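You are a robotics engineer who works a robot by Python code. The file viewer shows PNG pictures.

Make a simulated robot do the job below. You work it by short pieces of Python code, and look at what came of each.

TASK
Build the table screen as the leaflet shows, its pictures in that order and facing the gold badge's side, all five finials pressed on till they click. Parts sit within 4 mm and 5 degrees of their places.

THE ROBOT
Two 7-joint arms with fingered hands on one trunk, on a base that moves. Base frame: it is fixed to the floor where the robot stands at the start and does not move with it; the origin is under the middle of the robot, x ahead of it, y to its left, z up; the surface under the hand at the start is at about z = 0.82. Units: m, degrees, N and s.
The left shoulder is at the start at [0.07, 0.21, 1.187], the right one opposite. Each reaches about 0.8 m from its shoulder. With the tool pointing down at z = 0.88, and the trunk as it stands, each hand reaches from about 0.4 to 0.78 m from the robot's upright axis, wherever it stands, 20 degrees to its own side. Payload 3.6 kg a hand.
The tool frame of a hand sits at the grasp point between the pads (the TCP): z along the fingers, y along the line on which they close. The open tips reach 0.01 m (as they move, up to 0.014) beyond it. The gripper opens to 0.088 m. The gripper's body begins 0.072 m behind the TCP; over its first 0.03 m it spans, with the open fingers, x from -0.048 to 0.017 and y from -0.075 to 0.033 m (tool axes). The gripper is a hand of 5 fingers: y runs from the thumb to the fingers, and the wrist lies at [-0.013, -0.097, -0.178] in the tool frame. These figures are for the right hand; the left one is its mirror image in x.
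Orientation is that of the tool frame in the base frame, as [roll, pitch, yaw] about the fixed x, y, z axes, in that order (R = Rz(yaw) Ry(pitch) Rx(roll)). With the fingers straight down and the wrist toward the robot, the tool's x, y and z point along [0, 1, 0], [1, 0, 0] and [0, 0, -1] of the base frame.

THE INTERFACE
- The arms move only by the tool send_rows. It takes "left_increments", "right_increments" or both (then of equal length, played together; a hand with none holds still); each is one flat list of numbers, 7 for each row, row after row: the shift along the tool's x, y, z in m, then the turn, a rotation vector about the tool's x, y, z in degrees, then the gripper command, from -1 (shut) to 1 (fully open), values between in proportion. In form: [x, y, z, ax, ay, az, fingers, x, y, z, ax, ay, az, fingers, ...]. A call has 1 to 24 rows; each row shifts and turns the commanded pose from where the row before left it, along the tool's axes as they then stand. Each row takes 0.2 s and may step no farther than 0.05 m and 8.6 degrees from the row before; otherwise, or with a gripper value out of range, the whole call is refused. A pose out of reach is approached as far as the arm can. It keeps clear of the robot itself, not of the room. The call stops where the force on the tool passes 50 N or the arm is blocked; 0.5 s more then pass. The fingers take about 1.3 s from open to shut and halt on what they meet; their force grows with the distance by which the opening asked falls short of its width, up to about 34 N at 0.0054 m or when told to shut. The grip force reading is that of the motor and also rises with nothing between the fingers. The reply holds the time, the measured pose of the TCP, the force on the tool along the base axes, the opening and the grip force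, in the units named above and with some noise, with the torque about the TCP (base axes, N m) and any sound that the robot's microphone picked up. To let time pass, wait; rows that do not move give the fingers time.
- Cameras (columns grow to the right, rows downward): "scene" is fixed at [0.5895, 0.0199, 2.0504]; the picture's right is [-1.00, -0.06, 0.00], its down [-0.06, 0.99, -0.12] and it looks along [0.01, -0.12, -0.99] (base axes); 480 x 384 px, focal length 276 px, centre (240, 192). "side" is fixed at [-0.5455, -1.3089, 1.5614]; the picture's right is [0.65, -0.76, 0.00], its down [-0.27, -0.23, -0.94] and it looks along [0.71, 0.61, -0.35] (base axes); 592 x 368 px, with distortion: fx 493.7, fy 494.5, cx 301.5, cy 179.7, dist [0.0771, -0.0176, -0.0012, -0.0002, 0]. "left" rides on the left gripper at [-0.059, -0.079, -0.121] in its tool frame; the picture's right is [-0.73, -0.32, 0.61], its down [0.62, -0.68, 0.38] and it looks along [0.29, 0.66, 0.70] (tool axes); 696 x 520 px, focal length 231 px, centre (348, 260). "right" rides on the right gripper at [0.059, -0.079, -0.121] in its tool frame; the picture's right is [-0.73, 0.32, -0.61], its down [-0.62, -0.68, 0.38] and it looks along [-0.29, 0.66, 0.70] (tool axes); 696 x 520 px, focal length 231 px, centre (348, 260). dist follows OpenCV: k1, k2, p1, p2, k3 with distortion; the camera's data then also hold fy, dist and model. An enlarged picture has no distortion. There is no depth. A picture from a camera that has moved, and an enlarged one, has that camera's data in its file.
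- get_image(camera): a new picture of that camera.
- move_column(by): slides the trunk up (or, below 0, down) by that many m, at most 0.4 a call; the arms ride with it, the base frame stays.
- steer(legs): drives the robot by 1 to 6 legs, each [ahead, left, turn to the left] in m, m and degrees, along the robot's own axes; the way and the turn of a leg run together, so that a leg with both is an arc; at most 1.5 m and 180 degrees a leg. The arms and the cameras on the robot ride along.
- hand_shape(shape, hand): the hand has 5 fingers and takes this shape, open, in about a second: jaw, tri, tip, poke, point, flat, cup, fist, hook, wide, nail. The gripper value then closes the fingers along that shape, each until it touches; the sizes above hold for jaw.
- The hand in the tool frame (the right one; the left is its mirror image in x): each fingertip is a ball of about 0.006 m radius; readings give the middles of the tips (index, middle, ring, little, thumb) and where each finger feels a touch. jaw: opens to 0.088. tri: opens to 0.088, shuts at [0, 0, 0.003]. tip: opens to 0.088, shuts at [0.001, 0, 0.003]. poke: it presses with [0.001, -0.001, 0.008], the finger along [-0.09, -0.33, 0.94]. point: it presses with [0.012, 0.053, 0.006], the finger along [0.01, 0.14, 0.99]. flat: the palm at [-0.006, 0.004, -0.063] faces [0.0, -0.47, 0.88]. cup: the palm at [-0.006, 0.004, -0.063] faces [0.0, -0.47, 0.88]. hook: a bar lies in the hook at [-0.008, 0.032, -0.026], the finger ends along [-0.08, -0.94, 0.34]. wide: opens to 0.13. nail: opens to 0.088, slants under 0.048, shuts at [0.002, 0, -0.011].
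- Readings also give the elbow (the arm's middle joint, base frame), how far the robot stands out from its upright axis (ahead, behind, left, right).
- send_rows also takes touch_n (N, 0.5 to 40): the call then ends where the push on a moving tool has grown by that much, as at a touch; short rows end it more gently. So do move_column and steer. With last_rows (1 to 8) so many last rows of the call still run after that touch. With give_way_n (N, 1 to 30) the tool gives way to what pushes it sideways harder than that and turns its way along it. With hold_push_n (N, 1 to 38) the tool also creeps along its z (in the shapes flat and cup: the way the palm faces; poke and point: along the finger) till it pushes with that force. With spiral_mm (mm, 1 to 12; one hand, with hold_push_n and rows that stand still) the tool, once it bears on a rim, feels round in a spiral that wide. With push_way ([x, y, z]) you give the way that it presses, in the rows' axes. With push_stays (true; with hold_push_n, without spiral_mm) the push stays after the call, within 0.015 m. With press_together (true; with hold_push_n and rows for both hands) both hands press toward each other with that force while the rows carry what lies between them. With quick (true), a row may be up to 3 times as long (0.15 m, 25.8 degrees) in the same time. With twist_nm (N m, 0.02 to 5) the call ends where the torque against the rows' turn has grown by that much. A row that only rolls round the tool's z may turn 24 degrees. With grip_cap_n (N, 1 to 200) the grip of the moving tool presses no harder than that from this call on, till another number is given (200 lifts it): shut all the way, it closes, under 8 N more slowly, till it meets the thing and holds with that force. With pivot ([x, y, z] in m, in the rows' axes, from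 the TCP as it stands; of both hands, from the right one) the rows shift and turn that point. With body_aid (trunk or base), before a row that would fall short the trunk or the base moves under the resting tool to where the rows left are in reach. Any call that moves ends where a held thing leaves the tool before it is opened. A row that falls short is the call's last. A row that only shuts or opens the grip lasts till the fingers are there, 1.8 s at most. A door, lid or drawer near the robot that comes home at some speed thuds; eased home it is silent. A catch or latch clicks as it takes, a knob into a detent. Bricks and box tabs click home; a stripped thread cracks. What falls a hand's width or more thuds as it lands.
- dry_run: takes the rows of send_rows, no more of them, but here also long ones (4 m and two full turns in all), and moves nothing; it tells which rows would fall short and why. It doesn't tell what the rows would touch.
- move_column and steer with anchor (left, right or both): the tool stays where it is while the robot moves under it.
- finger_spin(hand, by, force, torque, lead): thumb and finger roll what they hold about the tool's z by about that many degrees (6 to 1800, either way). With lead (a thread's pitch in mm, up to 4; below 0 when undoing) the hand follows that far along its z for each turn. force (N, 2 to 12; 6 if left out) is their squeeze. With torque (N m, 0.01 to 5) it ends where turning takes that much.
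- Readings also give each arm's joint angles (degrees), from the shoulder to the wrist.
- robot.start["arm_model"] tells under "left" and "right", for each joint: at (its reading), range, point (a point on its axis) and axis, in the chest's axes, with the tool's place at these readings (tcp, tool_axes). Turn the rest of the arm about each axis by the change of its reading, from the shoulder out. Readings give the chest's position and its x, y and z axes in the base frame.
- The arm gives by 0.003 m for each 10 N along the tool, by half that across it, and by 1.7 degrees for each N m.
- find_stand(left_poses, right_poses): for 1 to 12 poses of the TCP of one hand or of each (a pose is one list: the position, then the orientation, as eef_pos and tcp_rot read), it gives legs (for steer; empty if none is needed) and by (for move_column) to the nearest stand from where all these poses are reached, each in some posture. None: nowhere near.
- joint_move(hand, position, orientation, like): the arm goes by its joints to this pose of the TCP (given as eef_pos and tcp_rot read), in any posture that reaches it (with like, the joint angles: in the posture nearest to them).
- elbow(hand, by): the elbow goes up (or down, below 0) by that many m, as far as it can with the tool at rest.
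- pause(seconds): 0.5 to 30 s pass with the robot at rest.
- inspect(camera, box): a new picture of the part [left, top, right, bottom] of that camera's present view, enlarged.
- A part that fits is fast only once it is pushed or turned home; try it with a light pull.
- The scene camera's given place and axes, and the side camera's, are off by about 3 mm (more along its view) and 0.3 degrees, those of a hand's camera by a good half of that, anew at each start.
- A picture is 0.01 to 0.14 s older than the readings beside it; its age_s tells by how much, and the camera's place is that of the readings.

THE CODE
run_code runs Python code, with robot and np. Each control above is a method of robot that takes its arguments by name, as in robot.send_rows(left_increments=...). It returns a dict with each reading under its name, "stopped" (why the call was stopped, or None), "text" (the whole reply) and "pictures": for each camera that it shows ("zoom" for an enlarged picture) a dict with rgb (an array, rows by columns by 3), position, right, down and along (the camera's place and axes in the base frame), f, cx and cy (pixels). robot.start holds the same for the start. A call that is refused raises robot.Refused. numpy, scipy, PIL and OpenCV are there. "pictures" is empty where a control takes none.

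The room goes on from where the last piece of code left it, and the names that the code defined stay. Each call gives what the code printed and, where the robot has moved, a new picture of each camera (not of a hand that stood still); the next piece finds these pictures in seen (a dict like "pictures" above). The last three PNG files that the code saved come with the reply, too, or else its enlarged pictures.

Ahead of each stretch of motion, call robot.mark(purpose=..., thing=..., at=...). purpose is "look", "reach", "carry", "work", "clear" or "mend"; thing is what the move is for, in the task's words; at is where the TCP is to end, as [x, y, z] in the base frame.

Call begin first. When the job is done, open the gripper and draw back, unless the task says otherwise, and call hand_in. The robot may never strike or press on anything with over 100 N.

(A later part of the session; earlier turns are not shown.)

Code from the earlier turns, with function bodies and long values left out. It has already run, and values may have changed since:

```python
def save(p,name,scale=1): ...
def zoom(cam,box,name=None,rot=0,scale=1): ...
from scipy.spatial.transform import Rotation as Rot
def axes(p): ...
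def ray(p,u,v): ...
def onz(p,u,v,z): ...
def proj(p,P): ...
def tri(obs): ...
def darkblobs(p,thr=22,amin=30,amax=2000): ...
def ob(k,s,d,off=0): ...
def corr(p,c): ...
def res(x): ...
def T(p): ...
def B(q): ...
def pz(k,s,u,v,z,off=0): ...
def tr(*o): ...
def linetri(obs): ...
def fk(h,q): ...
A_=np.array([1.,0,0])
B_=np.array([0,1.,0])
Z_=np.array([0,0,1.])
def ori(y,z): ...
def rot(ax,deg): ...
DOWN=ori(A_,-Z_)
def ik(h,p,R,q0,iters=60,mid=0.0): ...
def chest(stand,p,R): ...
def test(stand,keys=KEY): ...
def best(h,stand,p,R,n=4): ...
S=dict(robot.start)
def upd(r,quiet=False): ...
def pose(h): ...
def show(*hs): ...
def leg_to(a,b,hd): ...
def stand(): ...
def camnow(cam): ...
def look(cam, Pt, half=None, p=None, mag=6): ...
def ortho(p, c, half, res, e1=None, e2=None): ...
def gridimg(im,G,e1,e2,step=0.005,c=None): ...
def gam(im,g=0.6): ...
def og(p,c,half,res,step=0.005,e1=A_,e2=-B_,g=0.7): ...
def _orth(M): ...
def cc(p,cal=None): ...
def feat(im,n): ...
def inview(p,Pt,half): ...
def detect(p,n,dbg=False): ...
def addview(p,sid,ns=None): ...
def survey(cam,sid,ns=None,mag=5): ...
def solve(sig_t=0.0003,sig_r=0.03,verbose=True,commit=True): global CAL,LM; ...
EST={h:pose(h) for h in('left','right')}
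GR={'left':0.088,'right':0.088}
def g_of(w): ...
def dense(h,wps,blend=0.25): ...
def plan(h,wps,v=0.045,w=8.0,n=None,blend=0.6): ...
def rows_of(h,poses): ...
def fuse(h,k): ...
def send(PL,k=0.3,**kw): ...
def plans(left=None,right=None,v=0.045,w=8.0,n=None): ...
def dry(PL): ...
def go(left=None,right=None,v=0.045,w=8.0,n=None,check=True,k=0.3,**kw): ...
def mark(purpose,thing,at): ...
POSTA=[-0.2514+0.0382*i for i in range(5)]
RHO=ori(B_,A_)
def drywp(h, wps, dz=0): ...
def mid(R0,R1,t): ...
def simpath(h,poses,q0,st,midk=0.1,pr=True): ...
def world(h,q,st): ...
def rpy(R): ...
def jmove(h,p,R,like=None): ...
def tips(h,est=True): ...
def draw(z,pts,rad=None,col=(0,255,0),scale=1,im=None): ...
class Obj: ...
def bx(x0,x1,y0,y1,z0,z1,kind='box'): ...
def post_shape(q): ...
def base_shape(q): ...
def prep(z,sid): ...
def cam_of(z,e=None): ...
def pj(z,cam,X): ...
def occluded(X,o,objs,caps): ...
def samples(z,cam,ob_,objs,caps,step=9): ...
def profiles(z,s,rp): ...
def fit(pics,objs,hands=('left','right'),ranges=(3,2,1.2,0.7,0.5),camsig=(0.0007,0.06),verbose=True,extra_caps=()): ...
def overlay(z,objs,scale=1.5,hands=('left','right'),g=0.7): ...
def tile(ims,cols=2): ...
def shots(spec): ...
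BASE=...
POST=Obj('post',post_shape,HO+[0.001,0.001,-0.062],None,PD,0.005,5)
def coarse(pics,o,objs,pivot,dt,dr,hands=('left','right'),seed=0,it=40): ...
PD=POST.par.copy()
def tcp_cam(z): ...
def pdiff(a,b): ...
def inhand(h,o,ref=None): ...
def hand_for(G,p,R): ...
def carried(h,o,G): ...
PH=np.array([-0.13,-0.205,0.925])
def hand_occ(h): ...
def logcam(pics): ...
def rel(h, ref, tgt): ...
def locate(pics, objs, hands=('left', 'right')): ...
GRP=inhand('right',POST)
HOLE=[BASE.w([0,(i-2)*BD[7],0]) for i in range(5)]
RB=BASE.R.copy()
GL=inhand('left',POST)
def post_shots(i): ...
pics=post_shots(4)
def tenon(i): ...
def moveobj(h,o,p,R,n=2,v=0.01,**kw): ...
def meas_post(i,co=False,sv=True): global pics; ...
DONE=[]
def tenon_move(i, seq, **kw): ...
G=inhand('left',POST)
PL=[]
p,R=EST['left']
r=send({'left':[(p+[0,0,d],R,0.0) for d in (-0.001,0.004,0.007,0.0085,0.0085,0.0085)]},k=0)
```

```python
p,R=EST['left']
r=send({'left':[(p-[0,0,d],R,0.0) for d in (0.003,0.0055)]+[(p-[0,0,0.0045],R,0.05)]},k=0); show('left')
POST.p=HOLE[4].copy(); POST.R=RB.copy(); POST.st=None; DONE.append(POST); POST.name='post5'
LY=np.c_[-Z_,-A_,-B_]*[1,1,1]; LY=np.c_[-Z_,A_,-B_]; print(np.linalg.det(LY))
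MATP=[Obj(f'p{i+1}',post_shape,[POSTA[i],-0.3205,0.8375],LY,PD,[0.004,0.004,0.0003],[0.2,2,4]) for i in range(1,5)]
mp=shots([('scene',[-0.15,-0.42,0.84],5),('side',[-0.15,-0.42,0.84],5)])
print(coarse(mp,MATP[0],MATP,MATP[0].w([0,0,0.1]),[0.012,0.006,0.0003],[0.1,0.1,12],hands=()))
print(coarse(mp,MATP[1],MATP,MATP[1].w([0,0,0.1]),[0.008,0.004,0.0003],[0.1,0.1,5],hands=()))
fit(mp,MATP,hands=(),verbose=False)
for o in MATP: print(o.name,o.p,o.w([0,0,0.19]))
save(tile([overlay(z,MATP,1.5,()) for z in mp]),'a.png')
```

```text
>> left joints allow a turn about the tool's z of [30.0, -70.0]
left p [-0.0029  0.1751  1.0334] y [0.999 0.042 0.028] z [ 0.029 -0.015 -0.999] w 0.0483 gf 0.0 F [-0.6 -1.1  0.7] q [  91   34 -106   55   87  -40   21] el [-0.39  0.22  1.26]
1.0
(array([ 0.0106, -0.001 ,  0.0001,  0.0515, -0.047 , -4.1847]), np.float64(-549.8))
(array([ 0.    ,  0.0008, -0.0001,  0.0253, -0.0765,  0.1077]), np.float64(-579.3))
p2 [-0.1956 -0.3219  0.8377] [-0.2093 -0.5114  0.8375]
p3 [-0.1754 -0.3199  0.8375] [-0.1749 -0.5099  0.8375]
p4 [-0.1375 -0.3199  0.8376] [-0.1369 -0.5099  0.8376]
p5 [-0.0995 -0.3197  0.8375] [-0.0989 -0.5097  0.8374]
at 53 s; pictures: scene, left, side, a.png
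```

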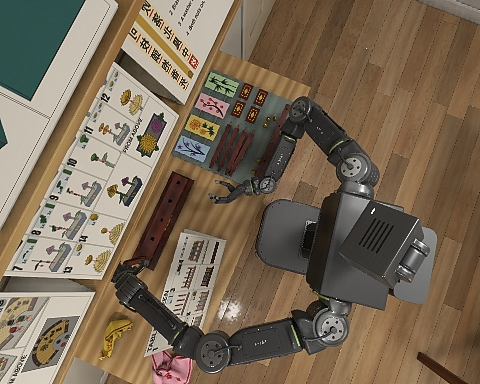

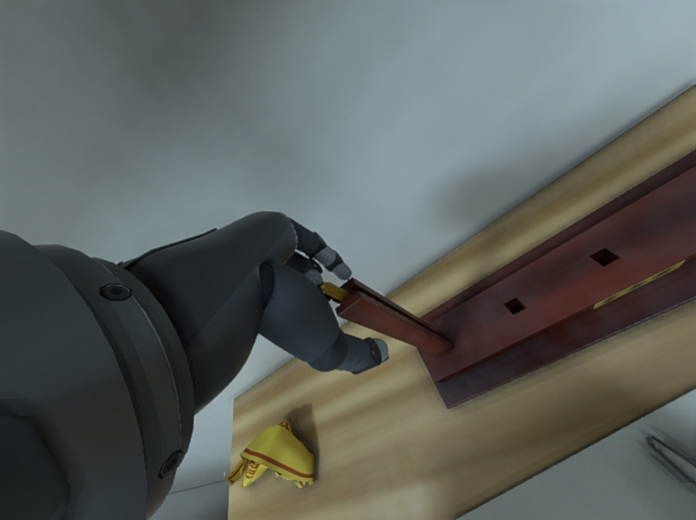

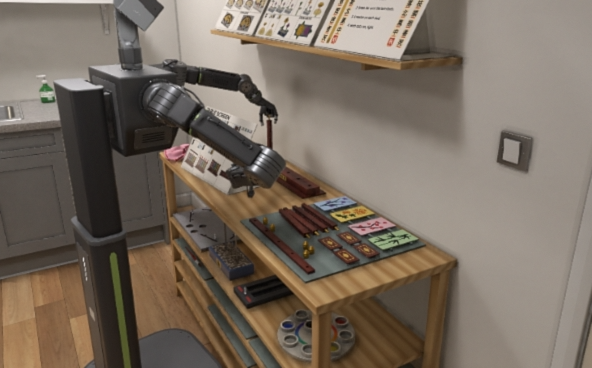

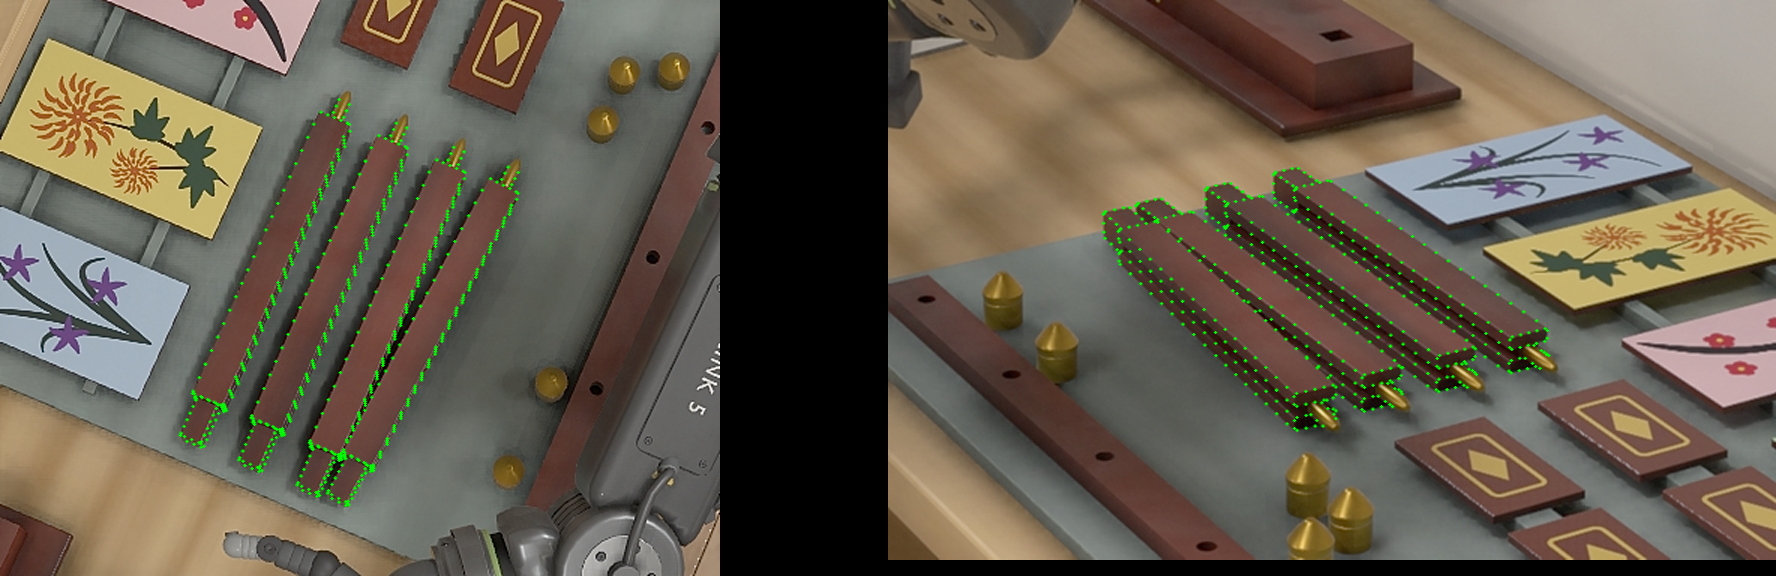

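```python
LW=PH+[0,0,0.232]
g=np.array([-0.0993,-0.397,0.8375])
mark('reach','post',g)
r=upd(robot.hand_shape(shape='tip',hand='right')); GR['right']=0.088
pL=EST['left'][0]
r=go(left=[(pL+[0,0,0.05],DOWN,0.06),([-0.05,-0.05,1.14],DOWN),(LW,DOWN)],
     right=[([-0.15,-0.32,0.95],mid(DOWN,RHO,0.3),0.04),(g+[0.004,0,0.05],DOWN,0.034),(g+[0.004,0,0.024],DOWN,0.034)]); show(); print(S['right_fingertips'])
z=look('right',EST['right'][0]+[0,0,-0.01],mag=3.5); save(draw(z,tips('right'),0.006,scale=1.4),'a.png')
z=look('side',EST['right'][0]+[0,0,0.01],mag=8); save(draw(z,tips('right'),0.006,scale=2),'b.png')
```

```text
>> left joints allow a turn about the tool's z of [110.0, -40.0]
  >> right joints allow a turn about the tool's z of [40.0, -40.0]
left p [-0.13   -0.2064  1.1584] y [ 1.     0.005 -0.002] z [-0.002  0.003 -1.   ] w 0.0581 gf 0.2 F [ 0.3 -0.4 -0.6] q [ 112    4 -105   88   76  -69   81] el [-0.35  0.07  1.38]
right p [-0.0944 -0.3969  0.8609] y [ 1.     0.003 -0.002] z [-0.002 -0.002 -1.   ] w 0.0352 gf 0.1 F [0.6 0.5 0.8] q [ 39  54 -63  95  27 -54  61] el [-0.41 -0.6   1.12]
[[-0.0001, 0.0228, 0.003], [-0.0063, -0.003, -0.0395], [-0.021, -0.0058, -0.0469], [-0.0298, -0.0066, -0.0519], [0.0004, -0.0241, 0.0011]]
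at 60 s; pictures: scene, right, left, side, a.png, b.png
```

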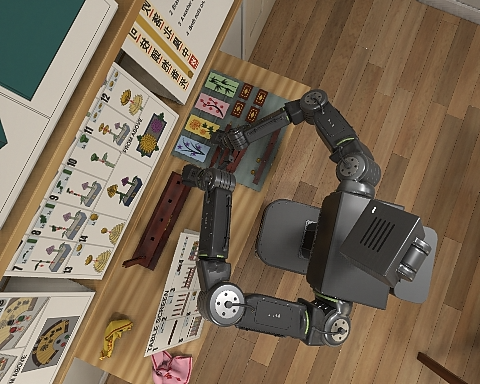

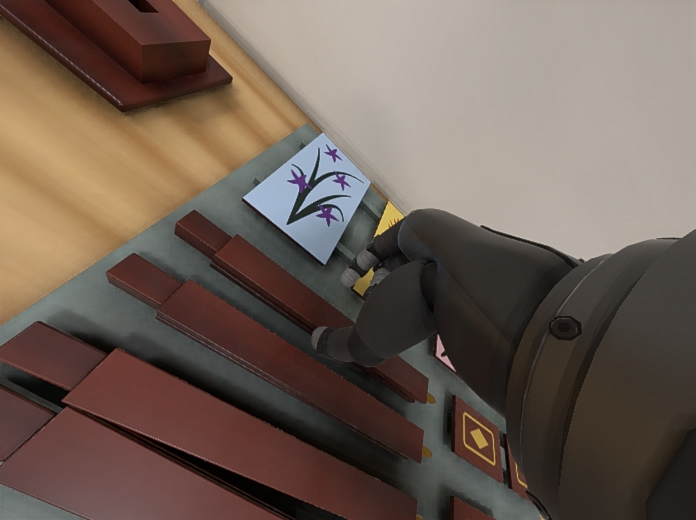

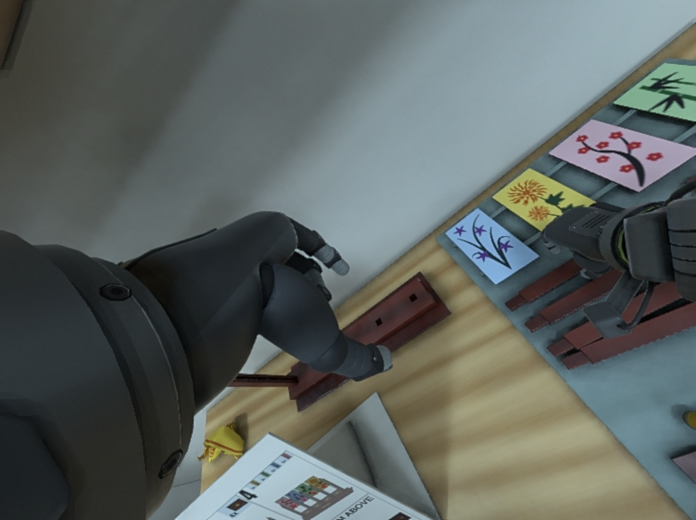

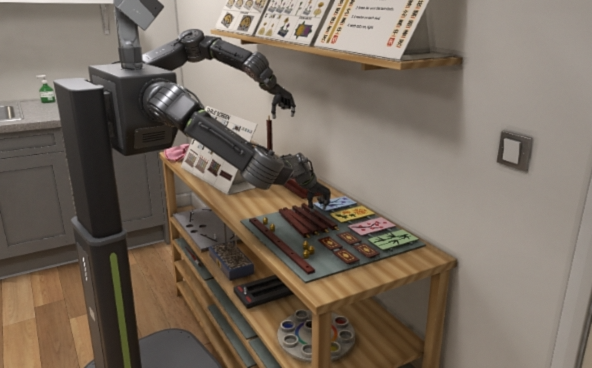

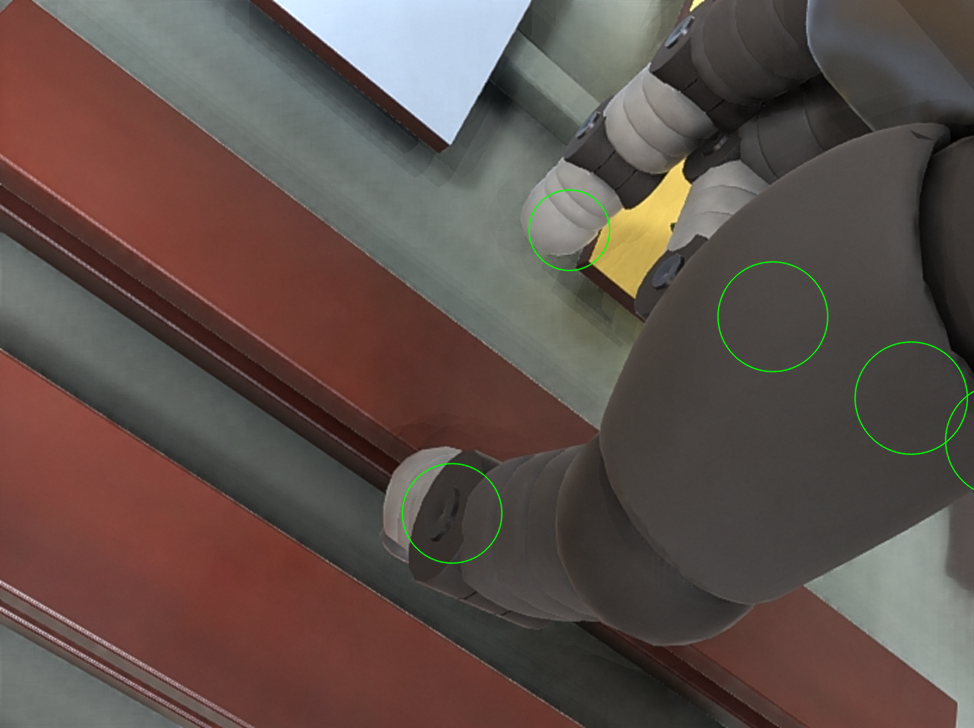

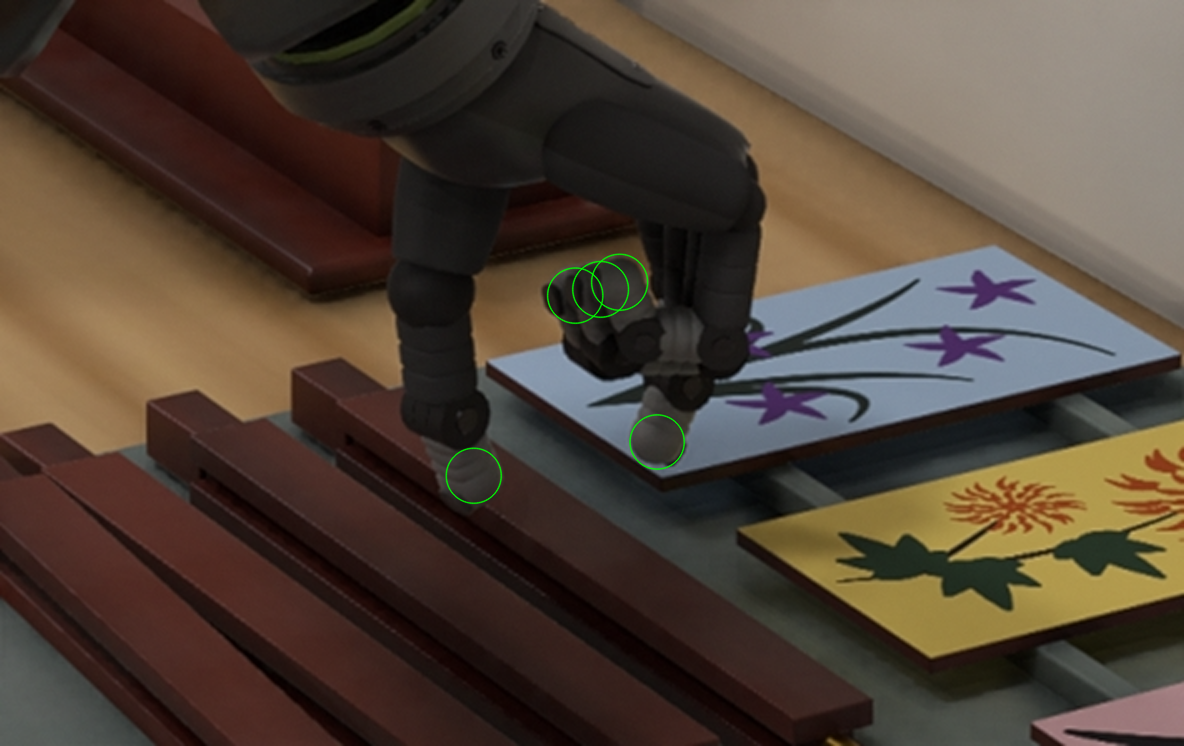

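```python
def pick_post(g,R=DOWN,off=0.0058):
    y=R[:,1]
    r=go(right=[(g+off*y+[0,0,0.016],R,0.034),(g+off*y+[0,0,0.002],R)],v=0.008,touch_n=5,check=False); show('right')
    if r['stopped']: return False
    r=send({'right':[(g+off*0.45*y+[0,0,0.002],R,0.027),(g+[0,0,0.002],R,0.021),(g+[0,0,0.002],R,0.0),(g+[0,0,0.002],R,0.0)]},grip_cap_n=20); show('right'); print(S['right_fingertips'])
    return True
pick_post(g)
z=look('right',EST['right'][0]+[0,0,-0.0],mag=2.5); save(draw(z,tips('right'),0.006,scale=1.4),'a.png')
z=look('side',EST['right'][0]+[0,0,0.01],mag=7); save(draw(z,tips('right'),0.006,scale=2),'b.png')
```

```text
>> right_touch [None, None, None, None, [-0.0005, -0.0349, -0.0071]]
  >> right joints allow a turn about the tool's z of [40.0, -30.0]
right p [-0.0935 -0.3971  0.8385] y [ 1.     0.003 -0.002] z [-0.002 -0.002 -1.   ] w 0.0352 gf 0.0 F [ 0.6  0.4 -0.2] q [ 37  52 -64  92  26 -51  61] el [-0.4  -0.59  1.12]
  >> left_mean force [-0.11, 0.31, -0.1]
  >> right_mean force [0.03, -0.2, -0.42]
  >> right_touch [[-0.0002, 0.0096, 0.0014], None, None, None, [0.0008, -0.0092, 0.0013]]
  >> right joints allow a turn about the tool's z of [40.0, -30.0]
right p [-0.0987 -0.3973  0.8394] y [ 1.    -0.003 -0.005] z [-0.005  0.    -1.   ] w 0.0184 gf 19.6 F [ 0.  -0.7 -0.6] q [ 37  53 -63  93  25 -52  63] el [-0.41 -0.59  1.12]
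[[0.0, 0.0123, 0.0019], [-0.0077, -0.0034, -0.0474], [-0.0211, -0.006, -0.0528], [-0.0302, -0.0059, -0.0572], [0.001, -0.012, 0.0009]]
at 63 s; pictures: scene, right, side, a.png, b.png
```

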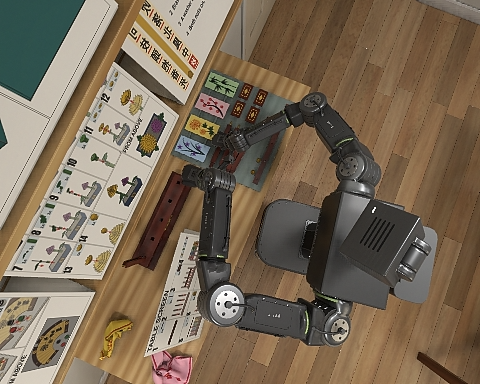

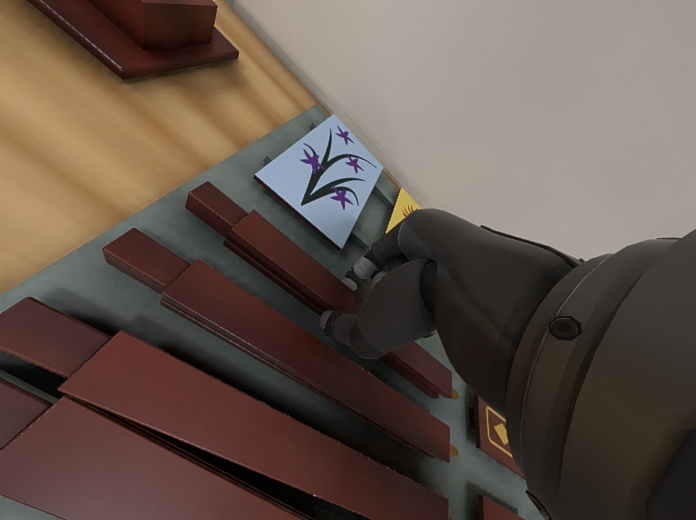

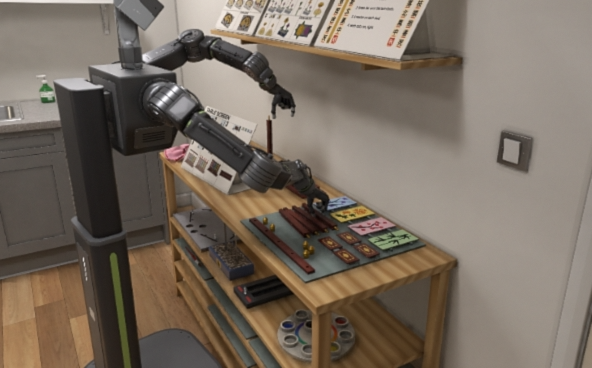

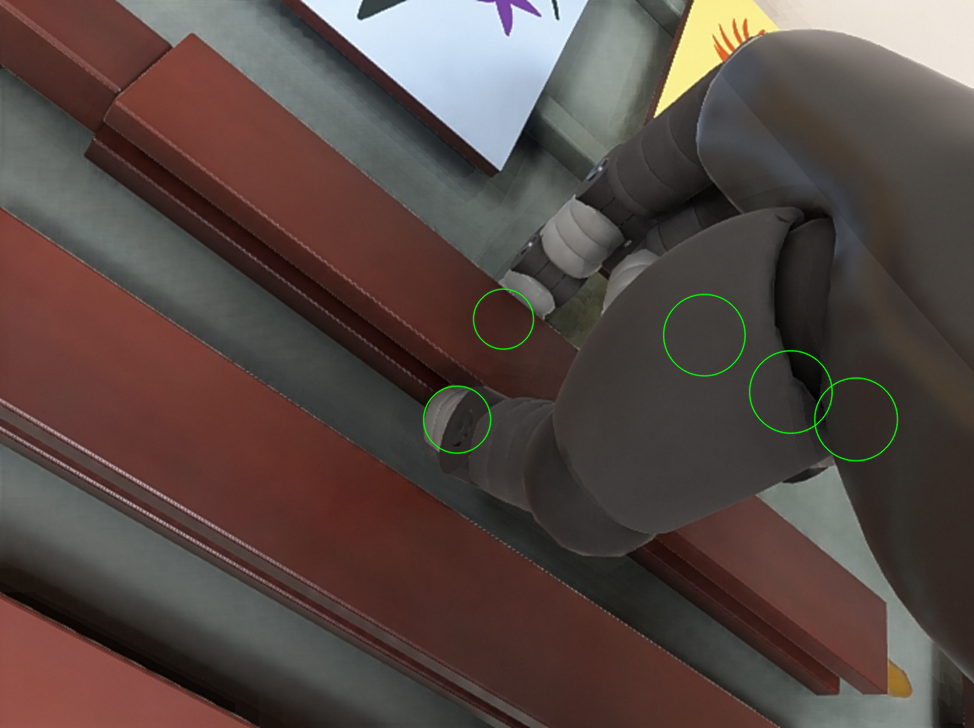

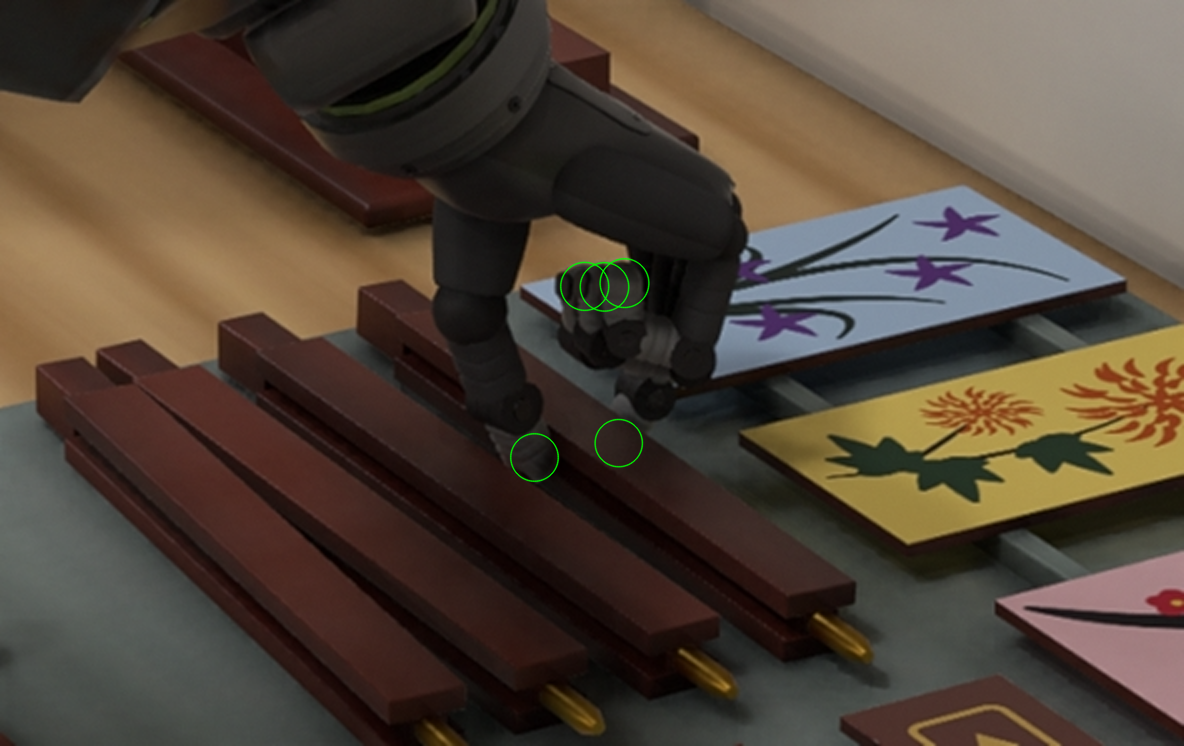

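```python
def to_handover(o,bgrip=None):
    global POST,GRP,pics
    POST=Obj(o.name,post_shape,o.p,o.R,PD,0.005,5)
    GRP=inhand('right',POST)
    if (RHO@GRP[1])[0,0]<0: POST.R=POST.R@rot(Z_,180); GRP=inhand('right',POST)
    pr,Rr=hand_for(GRP,PH,np.eye(3)); p0,R0=EST['right']
    mark('carry','post',pr)
    go(right=[(p0+[0,0,0.05],R0),([(p0[0]-0.13)/2-0.005,-0.33,0.965],mid(R0,Rr,0.3)),(pr,Rr)]); show('right')
    carried('right',POST,GRP); meas_ho()
def meas_ho(co=True):
    global pics
    pics=shots([('right',PH+[0,0,0.07],1.8),('right',[0,-0.1,0.85],2.5),('left',PH+[0,0,0.1],2.2),('side',PH+[0,0,0.12],5)])
    ob_=[BASE,POST]+DONE
    locate(pics,ob_)
    if co: print(coarse(pics,POST,ob_,EST['right'][0],0.004,[7,7,12]))
    fit(pics,ob_,ranges=(2,1.2,0.7,0.5)); logcam(pics)
    save(tile([overlay(z,ob_,1.0) for z in pics]),'b.png')
to_handover(MATP[3])
```

```text
>> right_touch [[-0.0004, 0.0102, 0.0025], None, None, None, [0.0, -0.0098, 0.0011]]
  >> right joints allow a turn about the tool's z of [170.0, -120.0]
right p [-0.133  -0.2057  1.0028] y [-0.005  1.     0.007] z [1.    0.005 0.002] w 0.0178 gf 20.7 F [-0.8  0.4 -0.5] q [ 49  48 -92 114 -58 -47  25] el [-0.38 -0.57  1.12]
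(array([ 0.0003,  0.0015,  0.0017, -0.7138,  0.734 , -1.2178]), np.float64(-2075.9))
p5 p [-131.13 -204.56  926.92] rot [-0.6   0.72 -1.43] sd [0.19 0.16 0.14] [0.08 0.07 0.3 ] 
  n 1449 rms 0.286 {'left_12': [-0.0, 0.2, -0.1], 'right_12': [2.1, 0.9, 1.9], 'side': [0.1, -0.3, -0.2]}
at 67 s; pictures: scene, right, side, b.png
```

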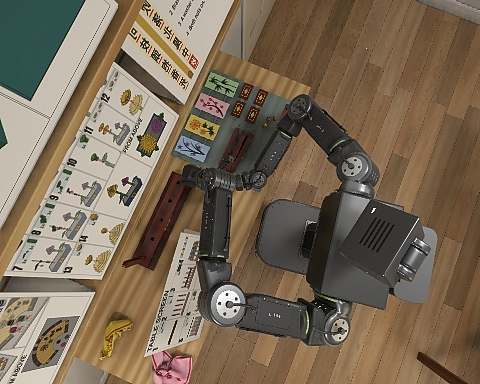

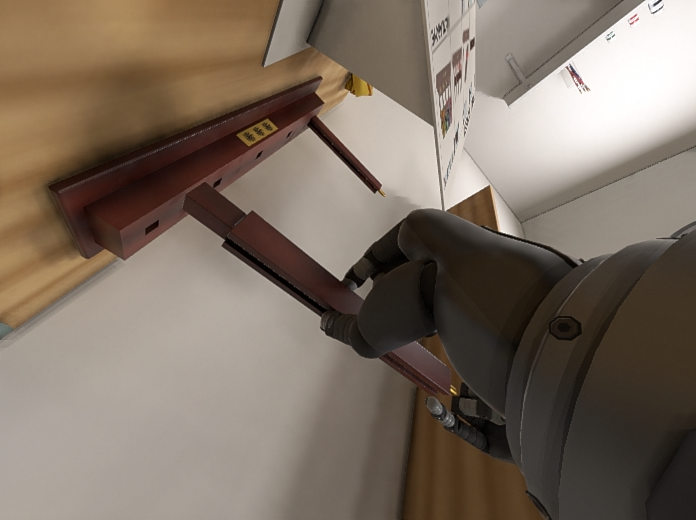

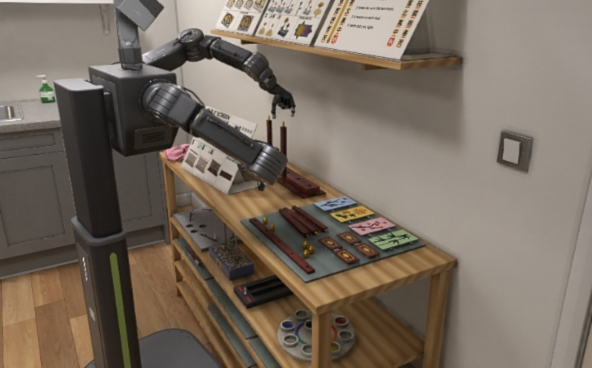

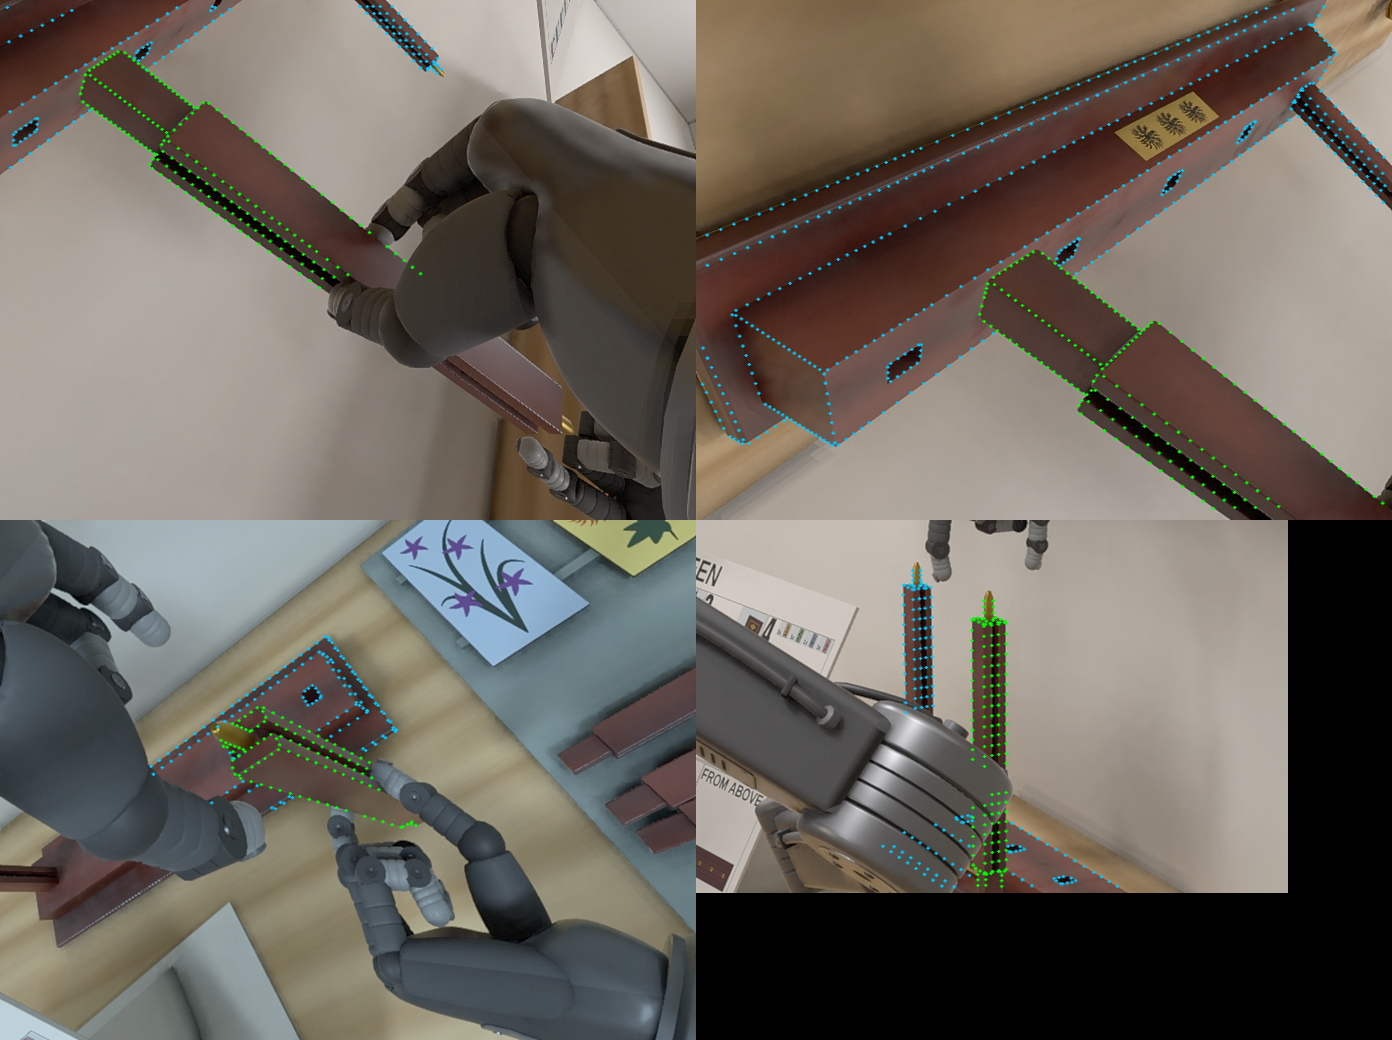

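```python
def take_post(i):
    global GL
    tl=tcp_cam(pics[2]); off=tl[0]-EST['left'][0]; print('off',off*1000)
    pl_=POST.w([0,0.001,0.1894-0.012])-off; Rl=POST.R@DOWN
    mark('reach','post',pl_)
    PL=plans(left=[(pl_+[0,0,0.015],Rl,0.04),(pl_,Rl,0.032)],v=0.02); PL['left']+=[(pl_,Rl,0.0)]*2
    send(PL,k=0); show('left')
    t=S.get('left_touch')
    if not(0.015<S['left_gripper_width']<0.021): print('bad grip'); return
    GL=inhand('left',POST)
    ob_=(np.array([-0.174,-0.205,EST['right'][0][2]]),RHO)
    mark('clear','post',ob_[0])
    send({'right':[(EST['right'][0],EST['right'][1],0.042)]+[(p,R,0.042) for p,R,w in plan('right',[ob_],v=0.03)]})
    pl,Rl=hand_for(GL,HOLE[i]+[0,0,0.026+0.010],RB); GR['left']=0.0; p0=EST['left'][0]
    mark('carry','post',pl)
    if i>=2: wp=[([-0.04,-0.1,p0[2]],None),([pl[0]-0.005,pl[1]-0.04,pl[2]+0.014],Rl),(pl,Rl)]
    else: wp=[([pl[0]-0.03,pl[1]-0.25*(pl[1]-p0[1]),pl[2]+0.02],Rl),(pl,Rl)]
    go(left=wp); show('left'); carried('left',POST,GL); meas_post(i,co=True); logcam(pics)
take_post(3)
```

```text
off [0.5728 0.6463 0.0975]
  >> left_mean force [0.03, 0.17, -0.15]
  >> left_touch [[-0.0017, 0.0101, 0.0016], None, None, None, [-0.0016, -0.0082, 0.001]]
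  >> right_mean force [-0.14, 0.18, -0.17]
  >> right_touch [[-0.0002, 0.0112, 0.0021], None, None, None, [-0.0005, -0.0098, 0.0011]]
  >> left joints allow a turn about the tool's z of [110.0, -50.0]
left p [-0.1294 -0.2024  1.1038] y [ 1.    -0.026 -0.016] z [-0.016 -0.01  -1.   ] w 0.0173 gf 33.8 F [ 0.4 -0.1  0. ] q [ 107    5 -108   90   71  -65   84] el [-0.35  0.07  1.36]
  >> left_touch [[-0.0011, 0.0089, 0.0017], None, None, None, [-0.0009, -0.0099, 0.0012]]
  >> right joints allow a turn about the tool's z of [160.0, -60.0]
  >> left_touch [[-0.0012, 0.0089, 0.0024], None, None, None, [-0.0039, -0.0082, 0.0015]]
  >> left joints allow a turn about the tool's z of [50.0, -70.0]
left p [-0.0026  0.0886  1.0688] y [ 1.    -0.002 -0.   ] z [-0.    -0.002 -1.   ] w 0.0162 gf 33.9 F [ 0.6 -0.2  0.3] q [  96   28 -108   62   83  -46   33] el [-0.38  0.19  1.3 ]
p5 p [ -1.35  86.09 892.3 ] rot [-0.29  0.16  3.91] sd [0.07 0.09 0.09] [0.06 0.05 0.23] 
  n 2393 rms 0.285 {'left_13': [0.7, -1.2, 1.5], 'right_13': [1.8, -0.8, 1.4], 'side': [-0.1, -0.2, 0.0]}
tenon (array([ 0.26, -1.84,  9.77]), array([-0.29,  0.14,  3.84]))
at 75 s; pictures: scene, right, left, side, b.png
```

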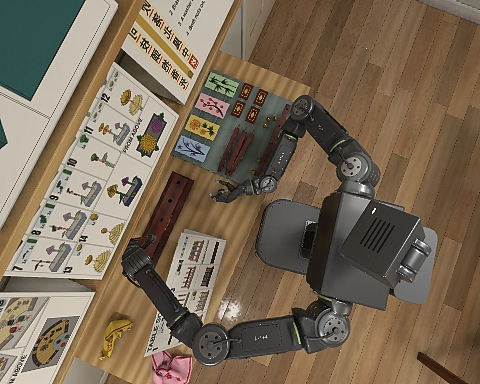

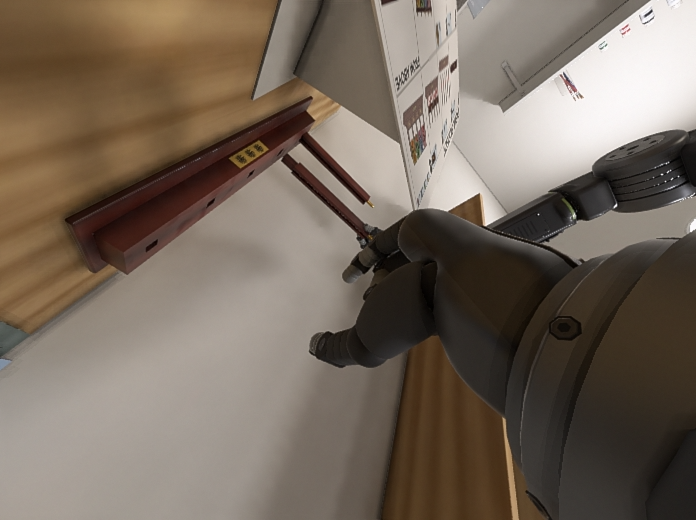

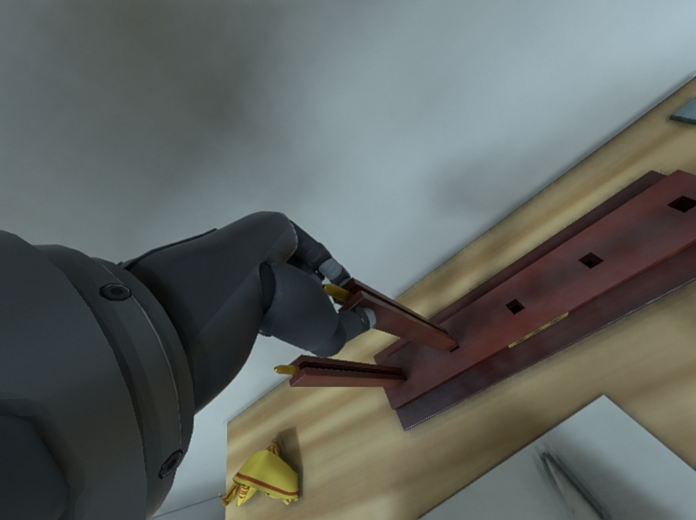

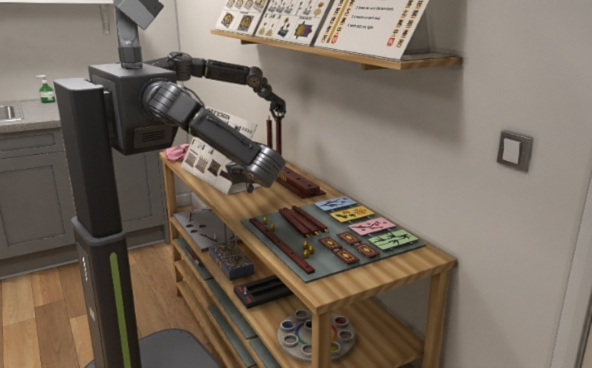

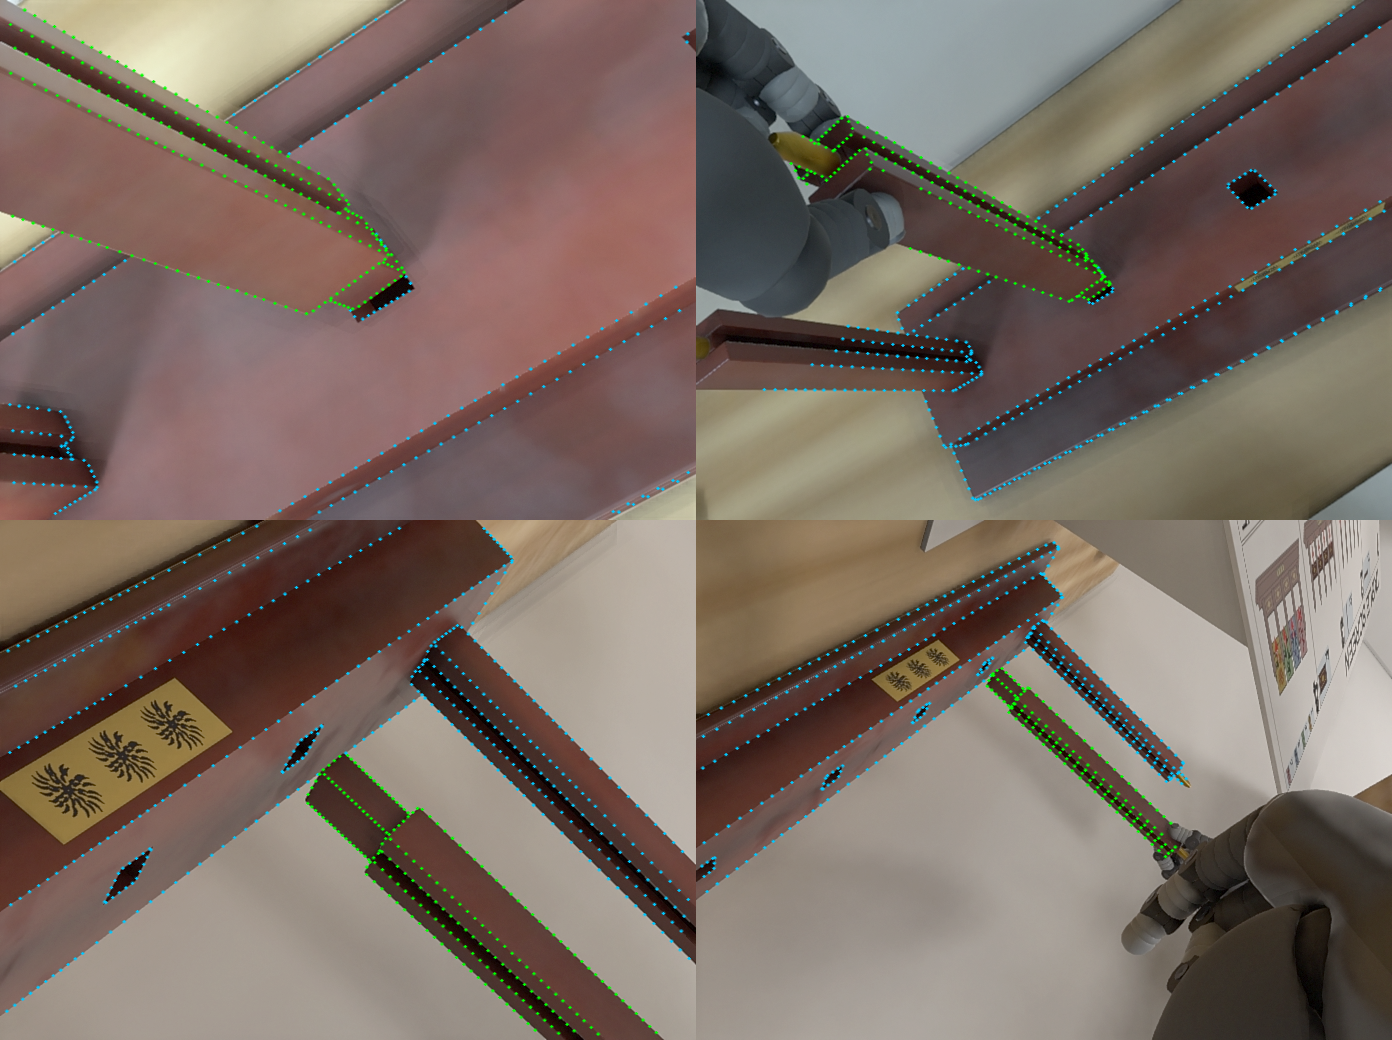

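```python
mark('work','post',EST['left'][0]-[0,0,0.036])
moveobj('left',POST,HOLE[3]+[0,0,PD[6]+0.002],RB,n=3,grip_cap_n=22); show('left'); print(S['left_fingertips'])
meas_post(3,co=True)
```

```text
>> left_touch [[-0.0006, 0.009, 0.002], None, None, None, [0.0006, -0.0092, 0.0008]]
  >> left joints allow a turn about the tool's z of [40.0, -70.0]
left p [-0.0017  0.0891  1.062 ] y [ 0.998 -0.065  0.003] z [ 0.004  0.002 -1.   ] w 0.0155 gf 22.0 F [-0.3 -0.4  0.2] q [  95   28 -107   62   84  -45   27] el [-0.37  0.19  1.29]
[[-0.0005, 0.0103, 0.0019], [0.0064, -0.0018, -0.0493], [0.0208, -0.0039, -0.0549], [0.0308, -0.0047, -0.0586], [-0.0004, -0.013, 0.0007]]
p5 p [ -2.3   88.8  884.62] rot [ 0.03 -0.02 -0.99] sd [0.07 0.08 0.1 ] [0.06 0.05 0.21] 
  n 2419 rms 0.279 {'left_14': [0.0, 0.3, 0.1], 'right_14': [1.4, -0.0, 0.9], 'side': [-0.1, -0.1, 0.0]}
tenon (array([-0.61,  1.02,  2.09]), array([ 0.03, -0.05, -1.06]))
at 76 s; pictures: scene, left, side, b.png
```

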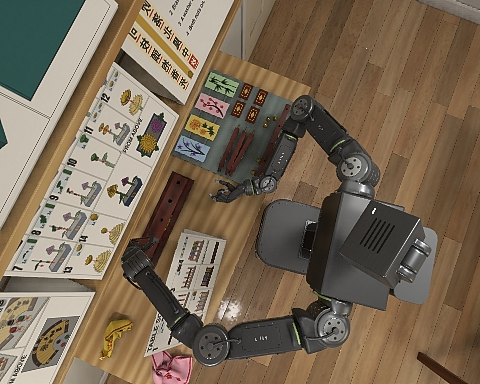

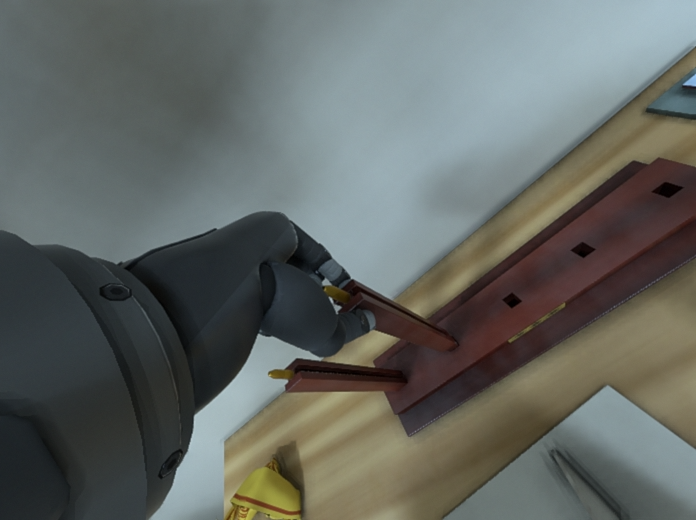

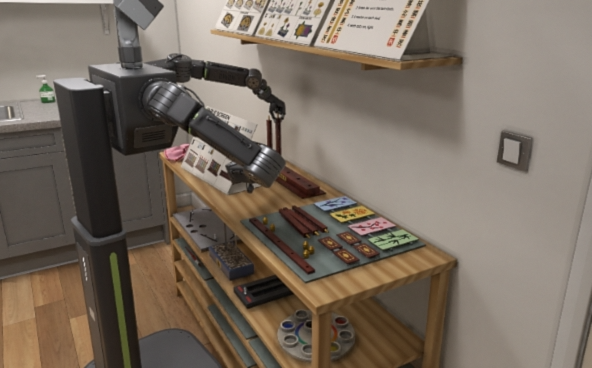

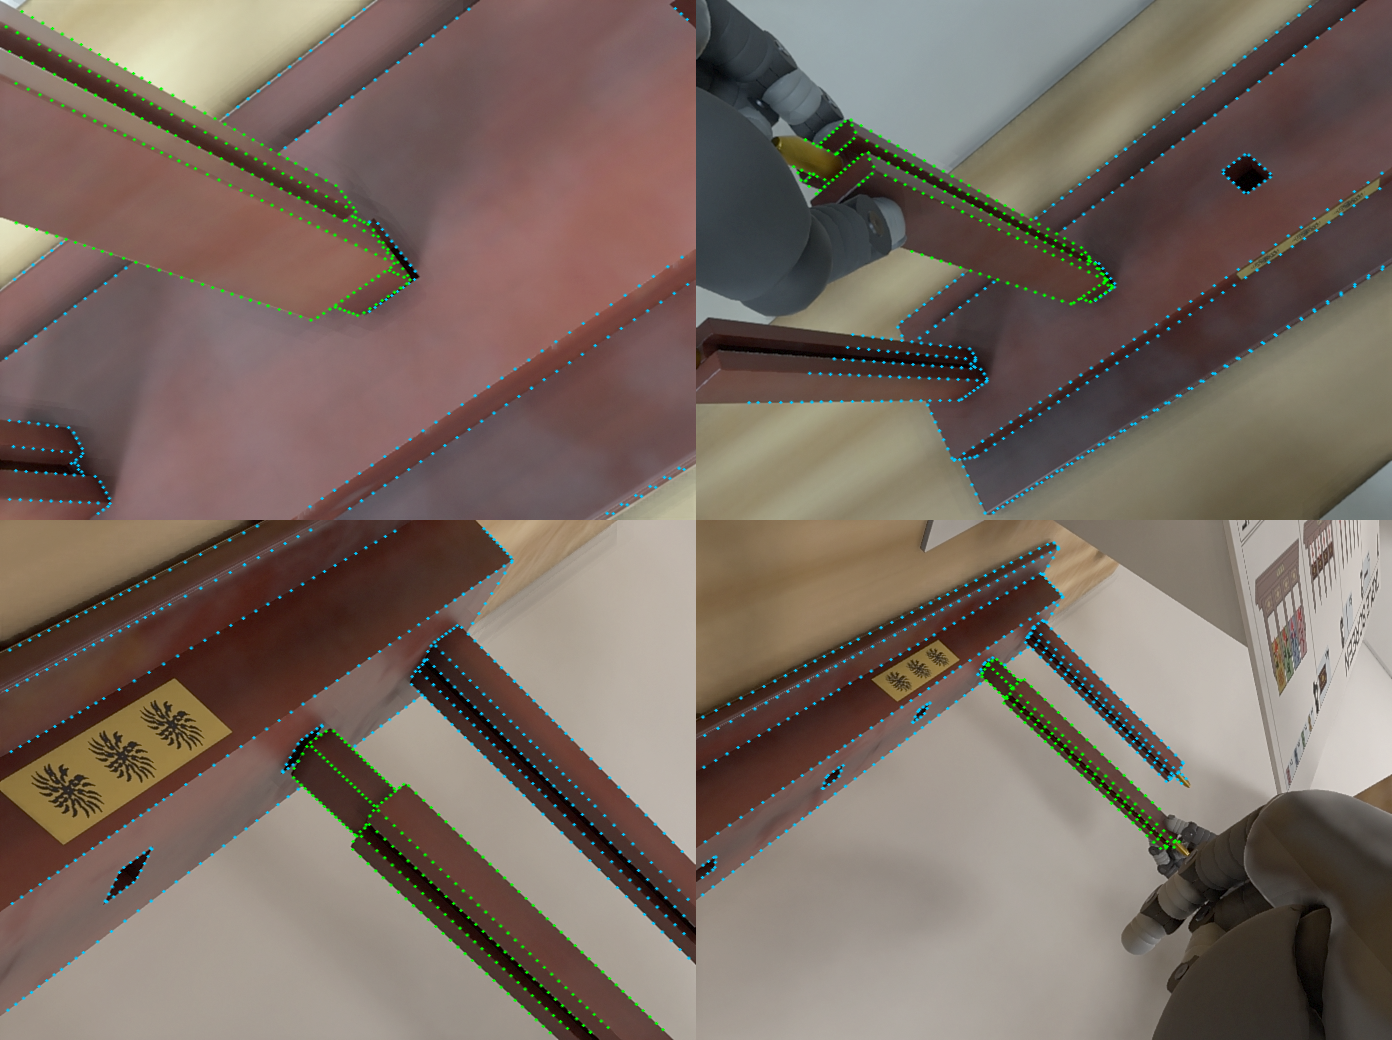

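```python
r=tenon_move(3,[(0.1,0,1.8),(0.1,0,1.2),(0.1,0,0),(0.1,0,-1.5),(0.1,0,-3),(0.1,0,-5),(0.1,0,-7)],touch_n=4); show('left')
meas_post(3,co=True)
```

```text
STOPPED: stopped in row 7 (left hand): the force on the tool changed by as much as was asked; the commanded pose now lies on the row's line, as far along as the tool got
  >> left_touch [[-0.001, 0.0079, 0.0017], None, None, None, [0.0, -0.01, 0.0005]]
  >> left joints allow a turn about the tool's z of [40.0, -70.0]
  >> stopped in row 7 (left hand) the force on the tool changed by as much as was asked; the commanded pose now lies on the row's line, as far along as the tool got
left p [-0.0019  0.0875  1.0592] y [ 0.999 -0.049  0.002] z [ 0.002  0.002 -1.   ] w 0.0155 gf 22.1 F [0.  0.5 0.4] q [  95   28 -107   62   83  -45   29] el [-0.38  0.19  1.29]
p5 p [ -3.07  90.61 882.74] rot [ 0.76  0.27 -5.83] sd [0.07 0.08 0.1 ] [0.06 0.05 0.2 ] 
  n 2398 rms 0.267 {'left_15': [0.7, -0.6, 0.5], 'right_15': [1.5, -0.6, 1.3], 'side': [-0.1, -0.1, 0.0]}
tenon (array([-1.49,  3.16,  0.22]), array([ 0.76,  0.24, -5.9 ]))
at 78 s; pictures: scene, side, b.png
```

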